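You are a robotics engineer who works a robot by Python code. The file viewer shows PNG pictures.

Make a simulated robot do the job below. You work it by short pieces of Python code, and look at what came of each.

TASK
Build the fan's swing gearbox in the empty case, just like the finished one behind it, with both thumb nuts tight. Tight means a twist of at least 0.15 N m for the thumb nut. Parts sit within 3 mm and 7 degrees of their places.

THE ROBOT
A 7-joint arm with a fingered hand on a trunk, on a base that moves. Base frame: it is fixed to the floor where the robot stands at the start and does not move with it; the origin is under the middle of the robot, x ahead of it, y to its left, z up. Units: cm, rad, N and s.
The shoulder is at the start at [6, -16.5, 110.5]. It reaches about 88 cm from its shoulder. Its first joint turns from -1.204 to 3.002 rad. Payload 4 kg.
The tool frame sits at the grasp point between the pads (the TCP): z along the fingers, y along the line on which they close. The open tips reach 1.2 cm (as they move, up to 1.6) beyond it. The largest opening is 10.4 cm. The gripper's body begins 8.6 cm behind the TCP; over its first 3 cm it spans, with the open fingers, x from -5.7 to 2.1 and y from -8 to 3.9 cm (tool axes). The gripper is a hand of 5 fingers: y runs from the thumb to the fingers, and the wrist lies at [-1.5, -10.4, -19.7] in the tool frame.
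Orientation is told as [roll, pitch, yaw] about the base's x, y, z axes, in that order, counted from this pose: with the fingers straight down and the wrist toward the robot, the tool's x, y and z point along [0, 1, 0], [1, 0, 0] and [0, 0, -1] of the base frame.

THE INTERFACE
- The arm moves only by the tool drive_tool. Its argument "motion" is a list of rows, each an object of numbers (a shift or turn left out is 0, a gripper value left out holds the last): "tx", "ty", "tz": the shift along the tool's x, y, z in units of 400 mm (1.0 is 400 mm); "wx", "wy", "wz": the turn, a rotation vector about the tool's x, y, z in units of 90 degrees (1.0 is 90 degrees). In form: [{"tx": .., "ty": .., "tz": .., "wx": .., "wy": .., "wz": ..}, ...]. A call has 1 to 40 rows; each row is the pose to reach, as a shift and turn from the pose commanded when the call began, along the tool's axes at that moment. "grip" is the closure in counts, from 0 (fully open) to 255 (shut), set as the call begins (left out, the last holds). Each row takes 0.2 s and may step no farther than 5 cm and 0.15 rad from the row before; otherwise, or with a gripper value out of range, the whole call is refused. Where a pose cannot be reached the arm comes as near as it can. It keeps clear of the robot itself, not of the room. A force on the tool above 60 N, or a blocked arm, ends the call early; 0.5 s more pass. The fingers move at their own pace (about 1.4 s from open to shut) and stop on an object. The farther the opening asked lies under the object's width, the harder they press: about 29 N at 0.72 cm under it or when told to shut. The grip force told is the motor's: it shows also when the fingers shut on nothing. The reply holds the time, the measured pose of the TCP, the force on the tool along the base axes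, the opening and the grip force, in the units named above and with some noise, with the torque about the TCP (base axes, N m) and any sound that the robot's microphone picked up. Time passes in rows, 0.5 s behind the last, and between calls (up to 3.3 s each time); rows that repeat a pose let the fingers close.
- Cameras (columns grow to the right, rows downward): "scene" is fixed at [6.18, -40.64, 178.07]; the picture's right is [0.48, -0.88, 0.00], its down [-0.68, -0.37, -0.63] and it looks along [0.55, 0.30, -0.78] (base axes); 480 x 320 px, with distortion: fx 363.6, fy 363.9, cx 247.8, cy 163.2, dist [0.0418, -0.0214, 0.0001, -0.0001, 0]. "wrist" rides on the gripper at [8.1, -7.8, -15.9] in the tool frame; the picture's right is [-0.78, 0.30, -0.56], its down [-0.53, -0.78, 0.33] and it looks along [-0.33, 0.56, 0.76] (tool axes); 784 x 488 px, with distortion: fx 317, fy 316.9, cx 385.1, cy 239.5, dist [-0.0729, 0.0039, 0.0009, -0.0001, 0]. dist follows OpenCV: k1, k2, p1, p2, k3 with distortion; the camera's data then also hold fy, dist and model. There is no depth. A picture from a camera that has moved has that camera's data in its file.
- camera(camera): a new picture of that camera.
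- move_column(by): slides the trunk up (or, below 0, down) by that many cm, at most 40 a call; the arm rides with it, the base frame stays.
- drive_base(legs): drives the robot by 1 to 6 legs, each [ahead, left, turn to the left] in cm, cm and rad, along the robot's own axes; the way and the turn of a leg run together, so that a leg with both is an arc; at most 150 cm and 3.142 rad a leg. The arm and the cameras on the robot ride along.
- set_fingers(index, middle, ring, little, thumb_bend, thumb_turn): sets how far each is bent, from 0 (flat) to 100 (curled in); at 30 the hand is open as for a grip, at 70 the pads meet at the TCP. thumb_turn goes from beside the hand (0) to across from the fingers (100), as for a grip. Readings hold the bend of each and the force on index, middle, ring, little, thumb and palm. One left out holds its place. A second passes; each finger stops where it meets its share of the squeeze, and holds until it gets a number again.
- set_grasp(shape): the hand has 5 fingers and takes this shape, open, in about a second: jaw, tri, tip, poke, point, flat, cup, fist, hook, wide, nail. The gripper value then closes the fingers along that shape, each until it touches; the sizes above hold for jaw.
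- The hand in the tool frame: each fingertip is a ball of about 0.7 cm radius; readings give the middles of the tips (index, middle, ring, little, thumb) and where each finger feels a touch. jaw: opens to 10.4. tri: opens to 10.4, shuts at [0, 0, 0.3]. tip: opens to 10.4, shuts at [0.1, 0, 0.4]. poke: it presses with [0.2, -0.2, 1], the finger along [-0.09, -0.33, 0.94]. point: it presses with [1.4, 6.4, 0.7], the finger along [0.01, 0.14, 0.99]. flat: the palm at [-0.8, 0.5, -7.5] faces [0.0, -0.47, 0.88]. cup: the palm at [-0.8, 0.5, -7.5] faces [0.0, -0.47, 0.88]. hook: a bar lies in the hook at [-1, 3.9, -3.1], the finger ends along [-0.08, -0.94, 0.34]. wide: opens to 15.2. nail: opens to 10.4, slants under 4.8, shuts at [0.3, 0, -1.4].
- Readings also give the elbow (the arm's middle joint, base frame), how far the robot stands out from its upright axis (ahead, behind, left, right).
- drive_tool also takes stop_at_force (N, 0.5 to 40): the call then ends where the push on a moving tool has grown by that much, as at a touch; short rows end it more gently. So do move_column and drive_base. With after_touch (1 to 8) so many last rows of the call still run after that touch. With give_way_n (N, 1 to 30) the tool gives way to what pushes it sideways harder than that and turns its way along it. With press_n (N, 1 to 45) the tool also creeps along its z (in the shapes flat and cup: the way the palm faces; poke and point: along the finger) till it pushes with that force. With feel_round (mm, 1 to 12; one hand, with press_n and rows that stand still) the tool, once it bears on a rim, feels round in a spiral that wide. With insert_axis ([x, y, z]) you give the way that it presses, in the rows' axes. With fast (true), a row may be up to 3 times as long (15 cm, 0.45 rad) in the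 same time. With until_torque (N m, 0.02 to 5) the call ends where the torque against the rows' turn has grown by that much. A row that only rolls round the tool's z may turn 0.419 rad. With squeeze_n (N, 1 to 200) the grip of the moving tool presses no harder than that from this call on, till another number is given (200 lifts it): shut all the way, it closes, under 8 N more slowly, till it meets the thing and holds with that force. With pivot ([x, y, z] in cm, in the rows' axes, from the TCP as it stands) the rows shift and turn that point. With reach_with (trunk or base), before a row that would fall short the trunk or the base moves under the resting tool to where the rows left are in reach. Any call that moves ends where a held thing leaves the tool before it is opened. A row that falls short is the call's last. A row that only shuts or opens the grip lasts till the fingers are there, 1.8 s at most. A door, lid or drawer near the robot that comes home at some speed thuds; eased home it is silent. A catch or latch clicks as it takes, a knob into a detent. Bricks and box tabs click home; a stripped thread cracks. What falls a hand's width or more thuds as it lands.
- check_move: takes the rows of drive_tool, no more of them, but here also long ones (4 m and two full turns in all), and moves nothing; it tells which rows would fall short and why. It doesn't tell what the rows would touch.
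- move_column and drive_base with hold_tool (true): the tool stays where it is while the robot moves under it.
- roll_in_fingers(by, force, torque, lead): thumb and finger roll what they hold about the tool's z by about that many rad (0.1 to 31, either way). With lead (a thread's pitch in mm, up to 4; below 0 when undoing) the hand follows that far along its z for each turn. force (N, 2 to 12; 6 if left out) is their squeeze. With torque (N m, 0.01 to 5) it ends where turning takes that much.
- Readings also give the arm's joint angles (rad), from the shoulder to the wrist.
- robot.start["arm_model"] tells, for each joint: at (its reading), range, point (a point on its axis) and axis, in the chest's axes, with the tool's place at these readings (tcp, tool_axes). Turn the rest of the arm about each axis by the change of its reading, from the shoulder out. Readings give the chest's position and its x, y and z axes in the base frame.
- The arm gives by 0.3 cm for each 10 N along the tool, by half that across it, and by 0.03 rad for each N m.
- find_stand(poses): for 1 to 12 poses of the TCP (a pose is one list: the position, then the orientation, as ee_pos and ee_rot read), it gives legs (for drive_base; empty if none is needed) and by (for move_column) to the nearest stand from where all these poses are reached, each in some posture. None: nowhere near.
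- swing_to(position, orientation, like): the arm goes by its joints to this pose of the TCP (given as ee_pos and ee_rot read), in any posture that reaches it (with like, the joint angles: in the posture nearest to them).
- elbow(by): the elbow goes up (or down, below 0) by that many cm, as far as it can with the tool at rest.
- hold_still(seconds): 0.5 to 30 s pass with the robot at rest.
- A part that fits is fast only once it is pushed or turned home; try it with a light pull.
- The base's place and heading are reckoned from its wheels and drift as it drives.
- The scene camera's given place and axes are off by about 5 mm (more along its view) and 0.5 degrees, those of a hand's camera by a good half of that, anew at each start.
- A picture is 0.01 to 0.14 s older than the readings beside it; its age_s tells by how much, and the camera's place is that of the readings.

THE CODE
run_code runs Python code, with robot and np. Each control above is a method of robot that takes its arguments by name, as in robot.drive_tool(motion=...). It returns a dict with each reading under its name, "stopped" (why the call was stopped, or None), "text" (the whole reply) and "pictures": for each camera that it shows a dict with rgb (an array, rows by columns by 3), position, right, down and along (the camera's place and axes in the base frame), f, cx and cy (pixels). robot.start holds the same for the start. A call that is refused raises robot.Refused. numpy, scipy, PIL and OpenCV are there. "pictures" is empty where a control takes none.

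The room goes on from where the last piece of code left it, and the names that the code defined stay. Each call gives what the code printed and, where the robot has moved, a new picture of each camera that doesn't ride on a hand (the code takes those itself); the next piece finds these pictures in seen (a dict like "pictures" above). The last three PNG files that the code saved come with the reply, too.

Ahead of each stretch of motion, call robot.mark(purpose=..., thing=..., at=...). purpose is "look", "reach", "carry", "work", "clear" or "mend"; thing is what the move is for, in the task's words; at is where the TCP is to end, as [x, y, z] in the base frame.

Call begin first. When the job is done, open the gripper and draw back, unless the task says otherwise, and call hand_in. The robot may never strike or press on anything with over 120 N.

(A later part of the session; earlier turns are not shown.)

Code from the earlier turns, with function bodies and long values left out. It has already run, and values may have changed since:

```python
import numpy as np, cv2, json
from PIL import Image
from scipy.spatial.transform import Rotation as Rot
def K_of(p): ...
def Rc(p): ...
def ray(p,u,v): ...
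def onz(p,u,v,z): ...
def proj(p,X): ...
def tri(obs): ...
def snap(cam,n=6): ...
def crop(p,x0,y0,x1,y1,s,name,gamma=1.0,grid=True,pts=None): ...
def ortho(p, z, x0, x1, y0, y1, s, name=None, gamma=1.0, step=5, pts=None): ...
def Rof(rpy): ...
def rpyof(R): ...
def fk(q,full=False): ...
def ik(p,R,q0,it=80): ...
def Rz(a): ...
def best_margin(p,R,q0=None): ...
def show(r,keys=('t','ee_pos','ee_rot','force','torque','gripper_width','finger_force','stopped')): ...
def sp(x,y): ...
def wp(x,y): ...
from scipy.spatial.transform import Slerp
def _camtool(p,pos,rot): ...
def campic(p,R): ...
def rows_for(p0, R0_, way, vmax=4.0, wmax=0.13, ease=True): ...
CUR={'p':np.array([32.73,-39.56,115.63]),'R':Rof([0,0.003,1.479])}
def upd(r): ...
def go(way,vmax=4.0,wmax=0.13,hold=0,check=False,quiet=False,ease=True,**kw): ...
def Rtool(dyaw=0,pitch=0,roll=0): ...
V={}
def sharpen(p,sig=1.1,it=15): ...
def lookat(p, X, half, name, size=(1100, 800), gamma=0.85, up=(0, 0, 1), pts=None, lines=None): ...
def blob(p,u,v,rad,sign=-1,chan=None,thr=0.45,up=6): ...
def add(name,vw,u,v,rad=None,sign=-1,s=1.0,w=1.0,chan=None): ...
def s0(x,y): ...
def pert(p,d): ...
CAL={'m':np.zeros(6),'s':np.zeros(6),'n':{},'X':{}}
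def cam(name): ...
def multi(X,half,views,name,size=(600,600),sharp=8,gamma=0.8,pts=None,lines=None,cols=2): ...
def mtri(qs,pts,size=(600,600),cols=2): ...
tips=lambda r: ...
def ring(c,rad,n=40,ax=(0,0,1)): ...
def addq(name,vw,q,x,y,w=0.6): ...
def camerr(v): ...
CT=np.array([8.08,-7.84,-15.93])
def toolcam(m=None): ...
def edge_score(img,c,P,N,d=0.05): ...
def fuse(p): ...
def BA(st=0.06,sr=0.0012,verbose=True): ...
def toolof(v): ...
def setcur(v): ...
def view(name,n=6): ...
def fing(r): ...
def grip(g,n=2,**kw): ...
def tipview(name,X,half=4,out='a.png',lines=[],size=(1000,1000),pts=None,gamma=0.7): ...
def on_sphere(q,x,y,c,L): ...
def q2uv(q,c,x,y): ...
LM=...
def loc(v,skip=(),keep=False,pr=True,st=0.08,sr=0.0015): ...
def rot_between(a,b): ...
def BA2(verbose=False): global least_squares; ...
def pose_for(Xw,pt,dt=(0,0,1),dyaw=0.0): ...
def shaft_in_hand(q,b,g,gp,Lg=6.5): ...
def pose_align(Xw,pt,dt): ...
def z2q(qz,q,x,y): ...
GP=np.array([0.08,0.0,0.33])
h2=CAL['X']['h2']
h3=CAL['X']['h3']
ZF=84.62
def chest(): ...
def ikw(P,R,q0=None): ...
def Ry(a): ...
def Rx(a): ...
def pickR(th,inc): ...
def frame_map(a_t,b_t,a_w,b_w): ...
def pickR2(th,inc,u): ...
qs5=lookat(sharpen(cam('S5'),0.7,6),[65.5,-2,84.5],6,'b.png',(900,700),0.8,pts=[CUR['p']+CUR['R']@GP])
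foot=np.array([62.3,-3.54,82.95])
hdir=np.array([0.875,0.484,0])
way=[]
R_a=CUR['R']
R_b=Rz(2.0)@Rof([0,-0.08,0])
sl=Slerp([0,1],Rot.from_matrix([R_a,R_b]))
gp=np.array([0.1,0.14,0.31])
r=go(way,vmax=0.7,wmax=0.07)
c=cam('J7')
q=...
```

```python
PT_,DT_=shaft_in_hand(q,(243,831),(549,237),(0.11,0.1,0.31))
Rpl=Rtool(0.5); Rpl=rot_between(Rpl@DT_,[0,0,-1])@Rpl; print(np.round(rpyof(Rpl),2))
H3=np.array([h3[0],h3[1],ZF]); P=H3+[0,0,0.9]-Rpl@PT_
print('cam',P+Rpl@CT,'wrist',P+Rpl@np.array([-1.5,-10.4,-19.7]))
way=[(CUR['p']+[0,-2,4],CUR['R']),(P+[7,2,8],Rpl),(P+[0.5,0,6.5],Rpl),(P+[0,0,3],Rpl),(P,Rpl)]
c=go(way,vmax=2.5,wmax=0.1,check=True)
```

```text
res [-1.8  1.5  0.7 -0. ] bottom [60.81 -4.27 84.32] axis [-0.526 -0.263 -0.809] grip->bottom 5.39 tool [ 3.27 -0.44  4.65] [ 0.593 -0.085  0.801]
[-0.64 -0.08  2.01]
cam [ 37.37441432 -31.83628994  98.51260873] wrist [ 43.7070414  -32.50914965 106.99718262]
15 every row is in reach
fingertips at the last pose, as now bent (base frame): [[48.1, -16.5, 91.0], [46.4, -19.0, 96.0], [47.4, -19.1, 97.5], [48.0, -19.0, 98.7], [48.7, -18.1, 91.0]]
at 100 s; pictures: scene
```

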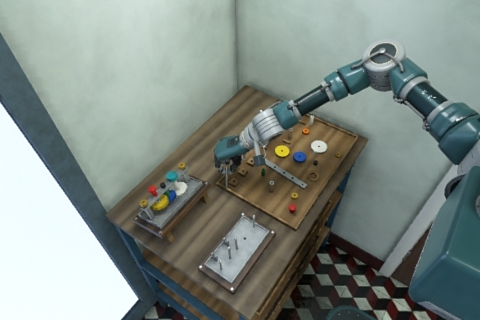

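```python
robot.mark(purpose='carry',thing='the first shaft',at=np.round(P-[0,0,1.6],1).tolist())
r=go(way,vmax=2.5,wmax=0.09); fing(r); print(r.get('touch'))
p=view('K1',10); loc('K1',skip=('h3',),keep=True); c=cam('K1'); Bw=CUR['p']+CUR['R']@PT_; print(Bw)
q=lookat(sharpen(c,1,6),h3+[0,0,3.5],4.5,'a.png',(1000,1000),0.9,pts=[H3,Bw,CUR['p']+CUR['R']@GP,CUR['p']+CUR['R']@(PT_-6.5*DT_)])
qz=lookat(sharpen(c,1,8),h3+[0,0,0.6],1.2,'b.png',(800,800),1.0,lines=[ring(H3,0.34),ring(Bw,0.3)])
```

```text
{'t': 103.2, 'ee_pos': [48.35, -17.52, 91.32], 'ee_rot': [-0.639, -0.083, 2.005], 'force': [0.0, 0.8, -0.1], 'torque': [-0.03, -0.02, 0.02], 'gripper_width': 0.55, 'finger_force': 3.0, 'stopped': None}
  err [ 0.1  -0.14  0.1 ] [-0.001 -0.002 -0.003] q [1.613, 0.122, -2.056, 1.991, 0.574, -1.618, 1.358]
  tips [0.03, 0.94, 0.42] [0.02, -0.89, 0.25] mid [-0.79, -0.3, -5.38] ff [2.1, 0.0, 0.0, 0.0, 2.0, 0.0] bend [68.0, 97.0, 99.0, 100.0, 68.0, 100.0]
[[0.1, 0.41, 0.43], None, None, None, [0.06, -0.11, 0.21]]
 loc K1 [ 48.18 -17.39  91.28] vs reading [-0.17  0.13 -0.04] [-0.6403 -0.0838  2.0052] {'cBL': 0.5, 'cFL': 0.1, 'cFR': 0.1}
[ 48.30744671 -17.28877929  85.58521646]
at 103 s; pictures: scene, a.png, b.png
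```

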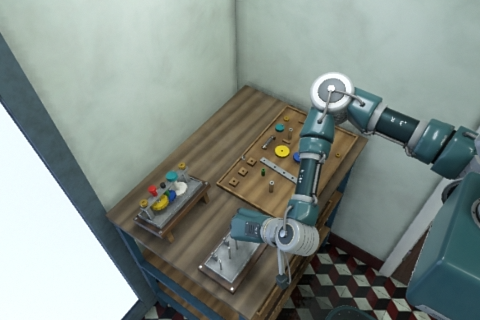

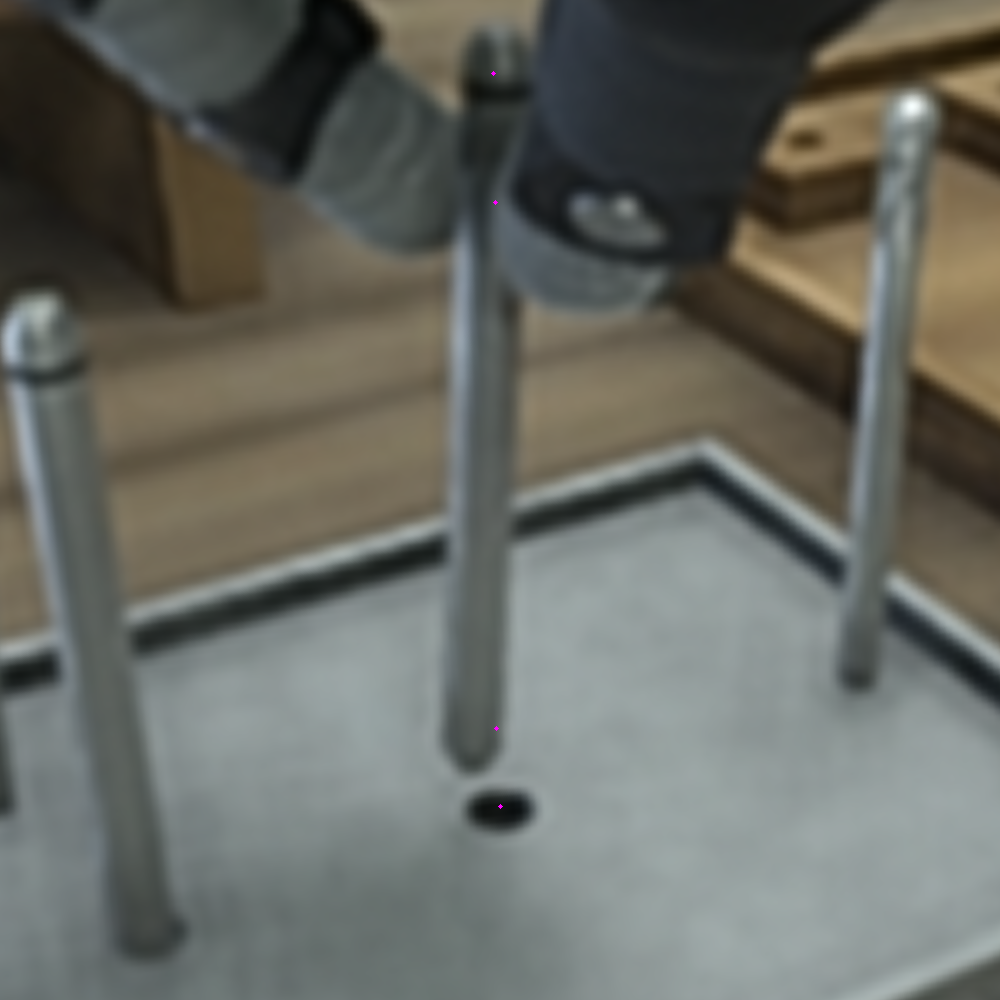

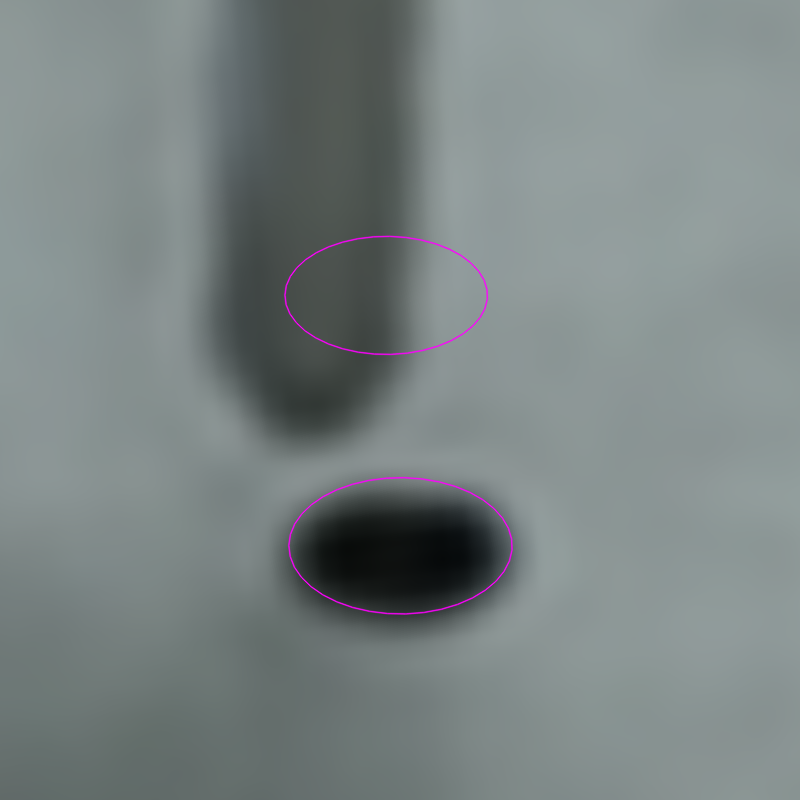

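```python
V['S6']=snap('scene',24)
cs=cam('S6'); o=np.array(q['position']); d=ray(q,471,762)
ts=np.linalg.norm(H3+[0,0,0.6]-o)
cand=[o+d*(ts+k) for k in(-1,-0.5,0,0.5,1)]; print(np.round(cand,2))
q6=lookat(sharpen(cs,0.7,10),h3+[0,0,2],4,'a.png',(900,900),1.0,pts=cand+[H3,CUR['p']+CUR['R']@GP])
q6=lookat(sharpen(cs,0.7,10),h3+[0,0,2],4,'b.png',(900,900),1.0)
```

```text
[[ 47.65 -17.79  85.77]
 [ 47.88 -17.46  85.48]
 [ 48.12 -17.14  85.18]
 [ 48.36 -16.82  84.88]
 [ 48.6  -16.49  84.58]]
at 103 s; pictures: a.png, b.png
```

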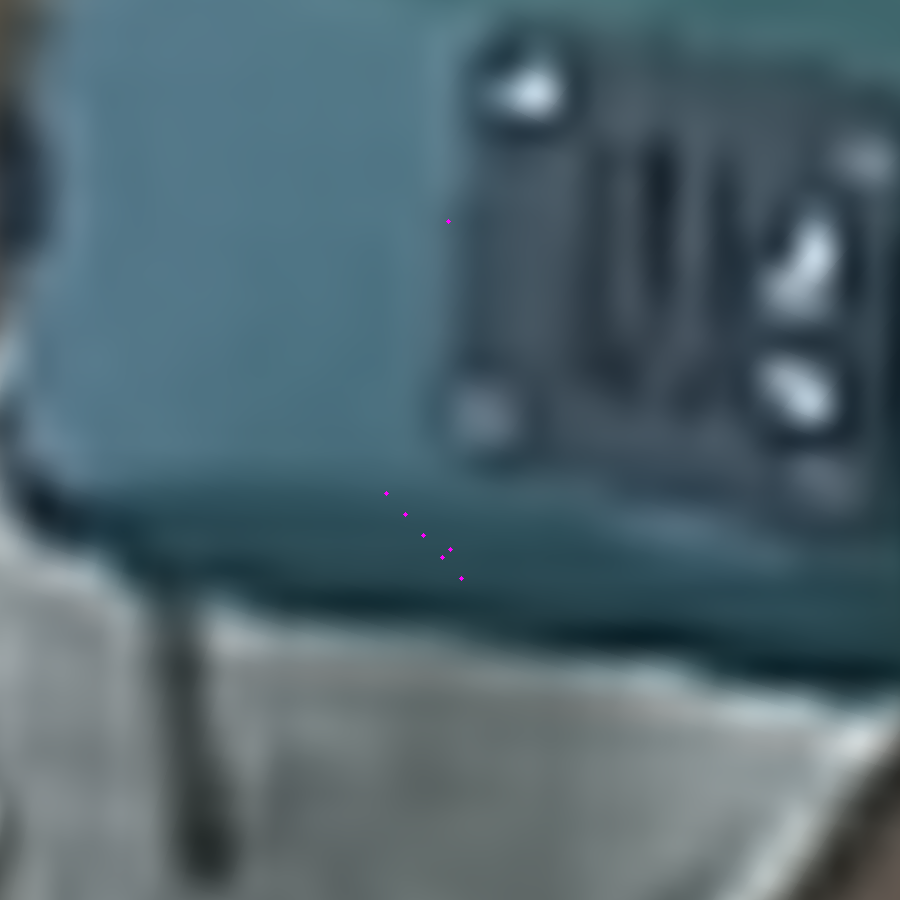

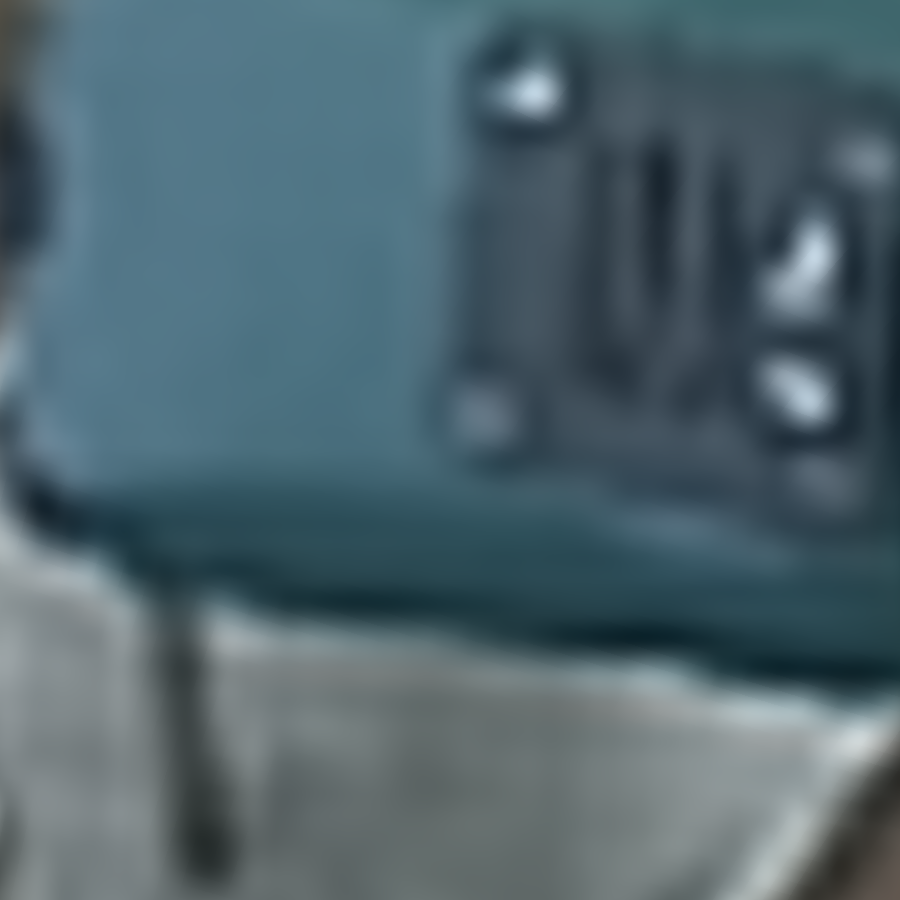

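```python
qa=lookat(sharpen(cam('J4'),1,8),[62.3,-3.6,83.3],1.2,None,(600,600),0.55)
qb=lookat(sharpen(cam('J6'),1,8),[62.6,-3.4,83.3],1.2,None,(600,600),0.55)
Image.fromarray(np.hstack([qa['drawn'],qb['drawn']])).save('a.png')
qj=lookat(cam('J4'),[66.0,-2,84],4.5,None,(1100,750))
gz=onz(qj,797,341,83.97); print('groove',gz)
for x,y in((57,294),(30,293)): b=onz(qj,x,y,83.22); print(b,np.linalg.norm(b-gz))
for Lg in(6.35,6.5,6.65): shaft_in_hand(q,z2q(qz,q,311,335),(497,78),(0.08,0.1,0.32),Lg)
```

```text
groove [67.31163585 -0.39478365 83.97      ]
[61.87452457 -3.84710029 83.22      ] 6.484070427150514
[61.68807235 -3.99550569 83.22      ] 6.719536119152953
res [-1.4  1.1  0.1  0. ] bottom [ 47.93 -17.42  85.68] axis [-0.069 -0.03  -0.997] grip->bottom 5.32 tool [ 3.53 -0.4   4.34] [ 0.654 -0.081  0.752]
res [-1.4  1.1  0.1 -0. ] bottom [ 48.05 -17.26  85.53] axis [-0.045  0.001 -0.999] grip->bottom 5.46 tool [ 3.48 -0.31  4.57] [ 0.628 -0.064  0.775]
res [-1.4  1.1  0.1 -0. ] bottom [ 48.17 -17.1   85.39] axis [-0.024  0.029 -0.999] grip->bottom 5.6 tool [ 3.44 -0.23  4.79] [ 0.604 -0.048  0.795]
at 103 s; pictures: a.png
```

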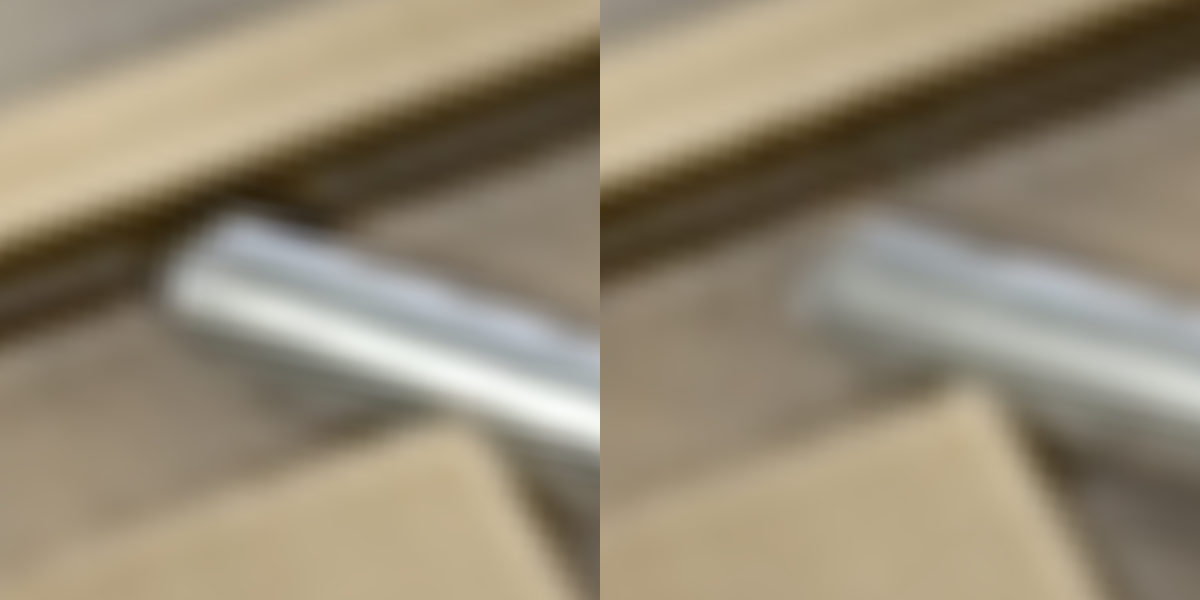

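```python
PT_,DT_=shaft_in_hand(q,z2q(qz,q,311,335),(497,78),(0.08,0.1,0.32),6.5)
Hs=onz(qz,401,558,84.58); Hs[2]=ZF; print(Hs)
R=rot_between(CUR['R']@DT_,CUR['R']@DT_*0.5+np.array([0,0,-0.5]))@CUR['R']; P=Hs+[0,0,0.42]-R@PT_
r=go([(P,R)],vmax=0.3,wmax=0.02,hold=1); fing(r); print(r.get('touch'))
p=view('K2',10); loc('K2',skip=('h3',)); c=cam('K2'); Bw=CUR['p']+CUR['R']@PT_; print(Bw)
qz=lookat(sharpen(c,1,8),h3+[0,0,0.6],1.2,'b.png',(800,800),1.0,lines=[ring(Hs,0.34),ring(Bw,0.3)])
```

```text
res [-1.4  1.1  0.1 -0. ] bottom [ 48.05 -17.26  85.53] axis [-0.045  0.001 -0.999] grip->bottom 5.46 tool [ 3.48 -0.31  4.57] [ 0.628 -0.064  0.775]
[ 48.35756362 -17.29787496  84.62      ]
{'t': 104.5, 'ee_pos': [48.28, -17.35, 90.82], 'ee_rot': [-0.654, -0.076, 2.006], 'force': [-0.2, 0.4, 0.1], 'torque': [0.0, -0.03, 0.01], 'gripper_width': 0.55, 'finger_force': 2.7, 'stopped': None}
  err [-0.07  0.07  0.02] [-0.001  0.007 -0.   ] q [1.604, 0.113, -2.066, 1.979, 0.571, -1.621, 1.351]
  tips [0.03, 0.94, 0.42] [0.02, -0.89, 0.25] mid [-0.79, -0.3, -5.38] ff [2.1, 0.0, 0.0, 0.0, 2.1, 0.0] bend [68.0, 97.0, 99.0, 100.0, 68.0, 100.0]
[[0.12, 0.42, 0.44], None, None, None, [0.07, -0.22, 0.31]]
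 loc K2 [ 48.35 -17.37  90.72] vs reading [ 0.07 -0.02 -0.1 ] [-0.655  -0.0746  2.0078] {'cBL': 0.6, 'cFL': 0.2, 'cFR': 0.1}
[ 48.3204099  -17.25338921  84.96287135]
at 104 s; pictures: scene, b.png
```

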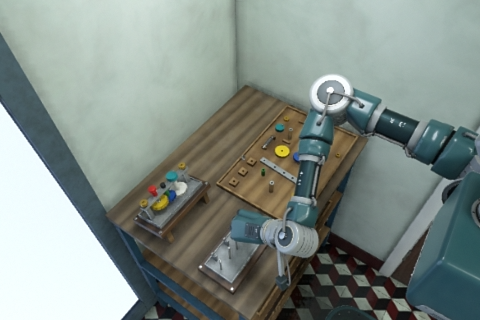

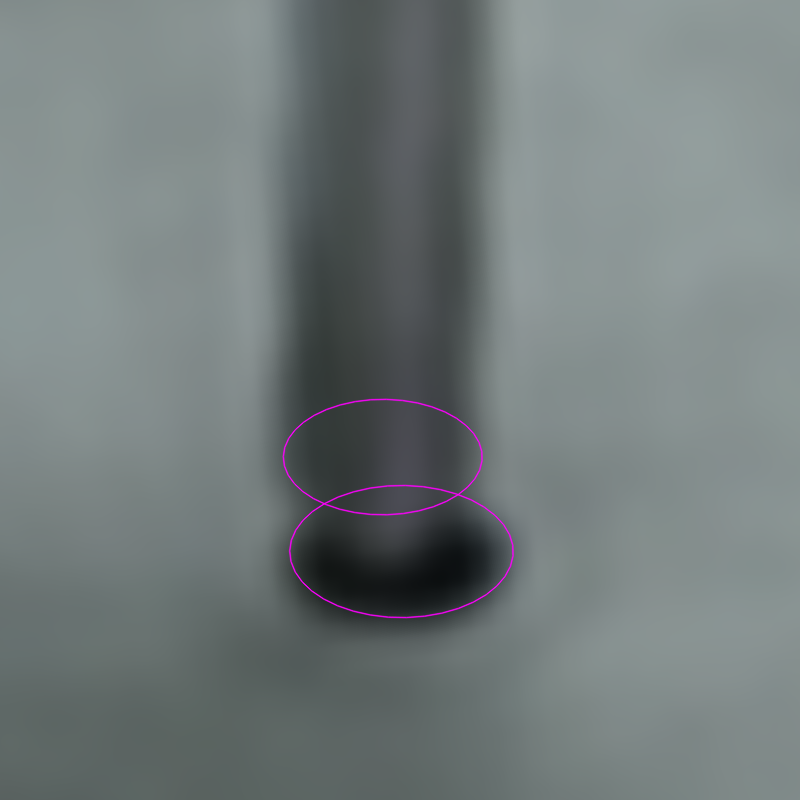

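```python
P=CUR['p']+0.05*np.array(qz['right']); R=CUR['R']
r=go([(P,R),(P+[0,0,-1.0],R)],vmax=0.17,ease=False,stop_at_force=3); fing(r); print(r.get('touch'))
p=view('K3',8); loc('K3',skip=('h3',)); c=cam('K3'); Bw=CUR['p']+CUR['R']@PT_; print(Bw)
q=lookat(sharpen(c,1,6),h3+[0,0,3.0],4.5,'a.png',(900,900),0.9,pts=[Hs,CUR['p']+CUR['R']@(PT_-6.5*DT_)])
```

```text
{'t': 106.8, 'ee_pos': [48.42, -17.5, 89.85], 'ee_rot': [-0.654, -0.076, 2.006], 'force': [-0.2, 0.7, -0.3], 'torque': [-0.01, 0.01, -0.03], 'gripper_width': 0.55, 'finger_force': 3.5, 'stopped': None}
  err [ 0.03 -0.1   0.13] [ 0.001  0.002 -0.002] q [1.583, 0.112, -2.08, 1.97, 0.55, -1.62, 1.36]
  tips [0.03, 0.94, 0.42] [0.02, -0.76, 0.25] mid [-0.79, -0.3, -5.38] ff [2.2, 0.0, 0.0, 0.0, 2.2, 0.1] bend [68.0, 97.0, 99.0, 100.0, 69.0, 100.0]
[[0.13, 0.45, 0.39], None, None, None, [0.01, -0.2, 0.31]]
 loc K3 [ 48.42 -17.48  89.75] vs reading [ 0.    0.02 -0.1 ] [-0.655  -0.0729  2.0054] {'cBL': 0.2, 'cFL': 0.7, 'cFR': 0.3, 'mFL': 0.3}
[ 48.40135031 -17.37398233  83.99491654]
at 107 s; pictures: scene, a.png
```

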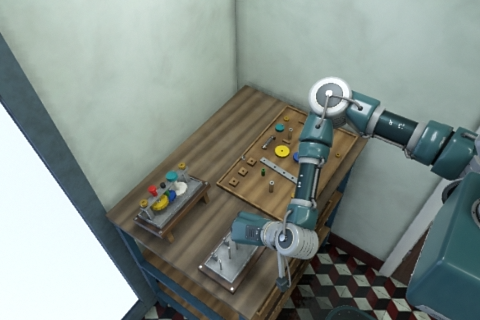

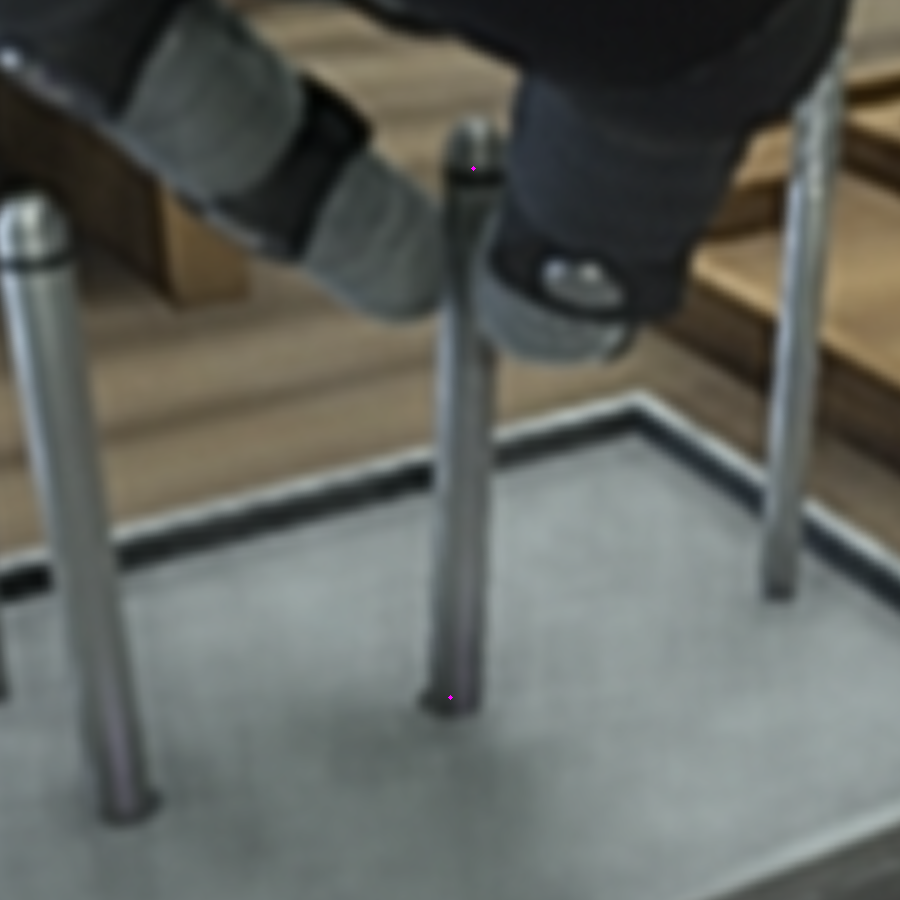

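```python
g=CUR['p']+CUR['R']@np.array([0.08,0.08,0.33]); d=np.r_[Hs[:2]-g[:2],-0.2]; print(d)
r=go([(CUR['p']+d,CUR['R'])],quiet=True); fing(r)
robot.mark(purpose='clear',thing='the first shaft',at=[52,-18,96])
r=grip(212,1)
r=go([(CUR['p']+[0,-0.3,2.6],CUR['R']),(np.array([51.5,-18.5,96.5]),Rtool(0.5,-0.05))],vmax=2.2,wmax=0.11)
LM.pop('h3')
p=view('K4',10); loc('K4',keep=True); c=cam('K4')
HS=[np.array([41.41,-16.44,ZF]),np.array([44.68,-16.85,ZF]),np.array([48.36,-17.29,ZF])]
q=lookat(sharpen(c,1,6),h2+[0,0,3.5],9,'a.png',(1400,900),0.9,pts=[h+[0,0,z] for z in(0,6.2) for h in HS])
```

```text
[-0.1488059   0.03223436 -0.2       ]
  tips [0.03, 0.94, 0.42] [0.02, -0.76, 0.25] mid [-0.79, -0.3, -5.38] ff [2.3, 0.0, 0.0, 0.0, 2.2, 0.1] bend [68.0, 97.0, 99.0, 100.0, 69.0, 100.0]
{'t': 109.0, 'ee_pos': [48.32, -17.51, 89.45], 'ee_rot': [-0.654, -0.076, 2.006], 'force': [-1.1, -0.8, 0.3], 'torque': [-0.02, -0.02, 0.0], 'gripper_width': 1.96, 'finger_force': 0.0, 'stopped': None}
  tips [0.08, 1.56, 0.32] [-0.01, -1.52, 0.2] mid [-0.78, -0.47, -4.72] ff [0.0, 0.1, 0.0, 0.1, 0.0, 0.0] bend [63.0, 93.0, 95.0, 97.0, 63.0, 100.0]
{'t': 111.2, 'ee_pos': [51.64, -18.49, 96.45], 'ee_rot': [-0.002, -0.052, 1.982], 'force': [-0.2, 0.3, -0.4], 'torque': [0.0, -0.01, -0.02], 'gripper_width': 1.98, 'finger_force': 0.1, 'stopped': None}
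  err [ 0.14  0.01 -0.05] [ 0.003 -0.001  0.002] q [1.632, 0.649, -1.822, 2.155, 0.817, -1.056, 1.251]
 loc K4 [ 51.56 -18.43  96.42] vs reading [-0.08  0.06 -0.03] [-0.0003 -0.0536  1.9822] {'cBL': 1.2, 'cFL': 0.1, 'cFR': 0.2, 'b1': 0.1, 'b2': 0.0, 's3b': 0.1}
at 111 s; pictures: scene, a.png
```

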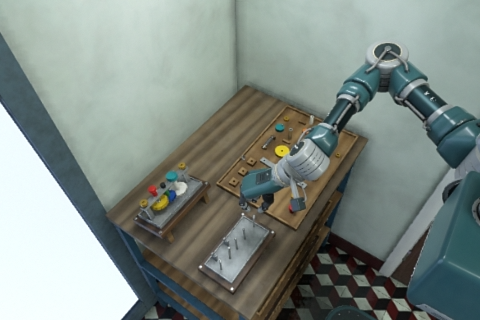

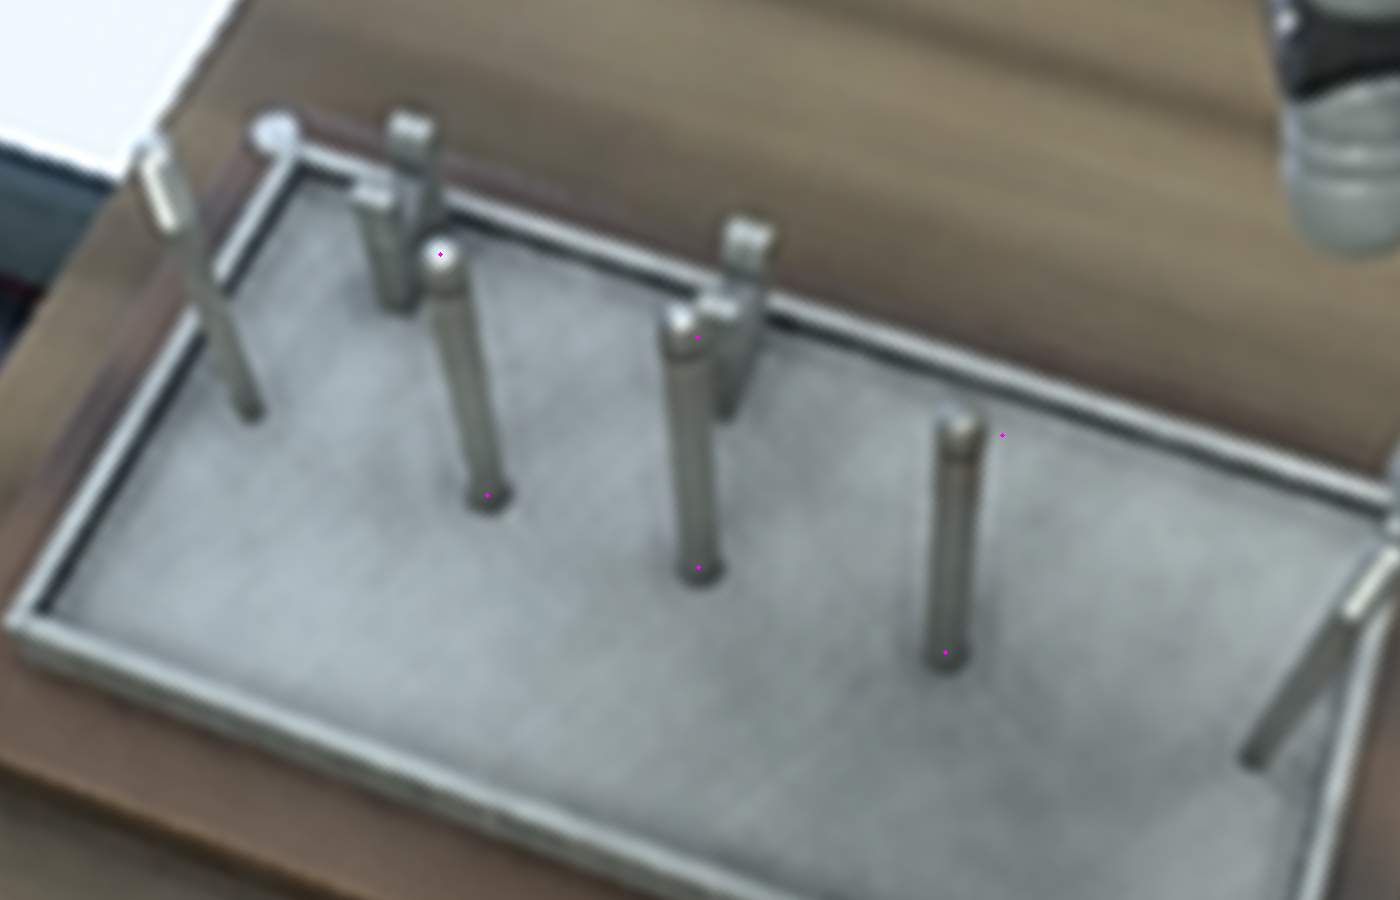

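```python
V['S7']=snap('scene',24); LM.pop('cBL')
qs=multi(h2+[0,0,4],9,['K4','I6','S7','H11'],'a.png',(800,560),gamma=0.9,pts=None)
```

```text
at 111 s; pictures: a.png
```

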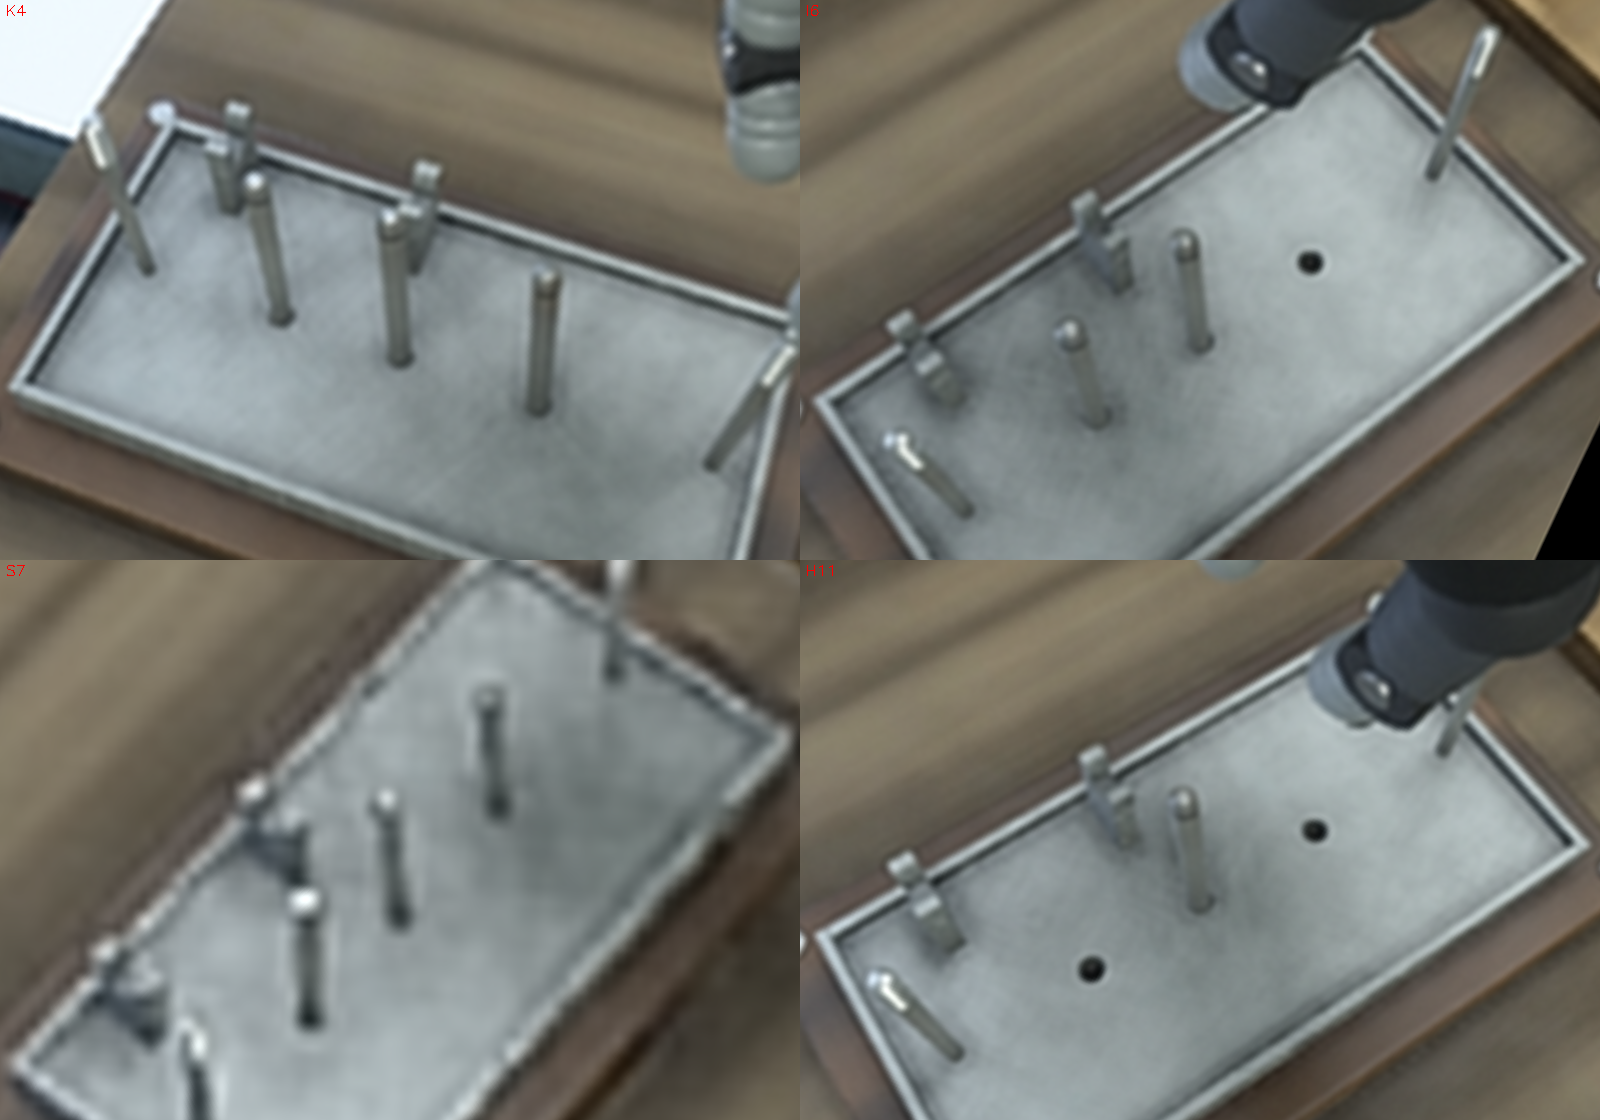

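```python
sz=(800,560)
GEO={}
for k,p_ in {'t1':[(256,182),(1070,328),(306,900)],'t2':[(390,217),(1185,239),(385,800),(1184,797)],'t3':[(546,277),(488,697)],
 'sLt':[(93,123),(894,438),(190,1028),(879,977)],'sLb':[(148,269),(967,511),(958,1053)],'sRt':[(1489,33),(795,345)],'sRb':[(711,465),(1434,176),(613,678),(1445,752)],
 'bLb':[(237,110),(902,321),(904,864)],'bLf':[(219,149),(929,364),(928,908)],'bRb':[(427,169),(1086,201),(1093,755)],'bRf':[(412,211),(1117,239),(1123,794)]}.items():
    X,e=mtri(qs,p_,sz); GEO[k]=X; print(k,np.round(X,2),e)
ZT=82.91
Wg=CAL['X']['whi'].copy()
robot.mark(purpose='reach',thing='the white gear',at=[90.9,-23.35,84.2])
r=robot.set_grasp(shape='tri'); CUR['r']=r
RG=Rtool(0.0,0); G=np.array([Wg[0],Wg[1],ZT+1.25])
r=go([(G+[-12,1,10],RG),(G+[-1,0,6.5],RG),(G+[0,0,3.0],RG)],vmax=3.5,grip=72); fing(r); print(r['fingertips'])
p=view('L1',10); loc('L1',keep=True); c=cam('L1'); T=CUR['p']+p['tips']@CUR['R'].T
q=lookat(sharpen(c,1,6),Wg+[0,0,1],5.5,'a.png',(1100,1000),0.9,pts=[Wg],lines=[ring(Wg,2.85)]+[ring(t,0.6,40,t-c['position']) for t in T[[0,1,4]]])
crop(p,0,0,784,488,1.5,'b.png',grid=False)
```

```text
t1 [ 41.45 -16.43  90.77] 0.5
t2 [ 44.44 -16.62  90.78] 1.0
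t3 [ 47.88 -17.19  90.67] 0.4
sLt [ 37.56 -15.86  90.89] 3.3
sLb [ 37.63 -16.01  84.73] 1.2
sRt [ 52.84 -17.75  90.94] 2.2
sRb [ 52.7  -17.9   84.67] 0.7
bLb [ 39.36 -12.49  87.66] 0.9
bLf [ 39.17 -13.59  87.35] 1.4
bRb [ 44.48 -13.11  87.65] 0.5
bRf [ 44.38 -14.33  87.52] 0.8
{'t': 114.1, 'ee_pos': [70.99, -21.19, 94.79], 'ee_rot': [0.007, -0.01, 1.629], 'force': [-0.5, 0.3, 0.1], 'torque': [0.01, -0.03, 0.0], 'gripper_width': 7.38, 'finger_force': 0.1, 'stopped': 'stopped in row 8: the arm was blocked (forearm on something outside); the commanded pose is now the measured one'}
  err [-19.96   2.16   7.63] [0.01  0.007 0.149] q [1.613, 1.19, -1.883, 2.278, 0.782, -1.025, 1.196]
  tips [0.9, 4.35, 0.35] [-0.06, -4.57, 0.31] mid [-0.85, 4.51, 0.38] ff [0.0, 0.1, 0.0, 0.1, 0.1, 0.0] bend [41.0, 41.0, 95.0, 96.0, 42.0, 99.0]
[[0.9, 4.35, 0.35], [-0.85, 4.51, 0.38], [-2.53, -0.72, -5.52], [-3.68, -0.82, -6.14], [-0.06, -4.57, 0.31]]
 loc L1 [ 70.93 -21.2   94.8 ] vs reading [-0.06 -0.01  0.01] [ 0.0077 -0.0105  1.6283] {'cBR': 0.2, 'cFR': 0.1, 'mFR': 0.1, 'b5': 0.1, 'whi': 0.2, 'ora': 0.4, 's1b': 0.1, 's2b': 0.1}
at 114 s; pictures: scene, a.png, b.png
```

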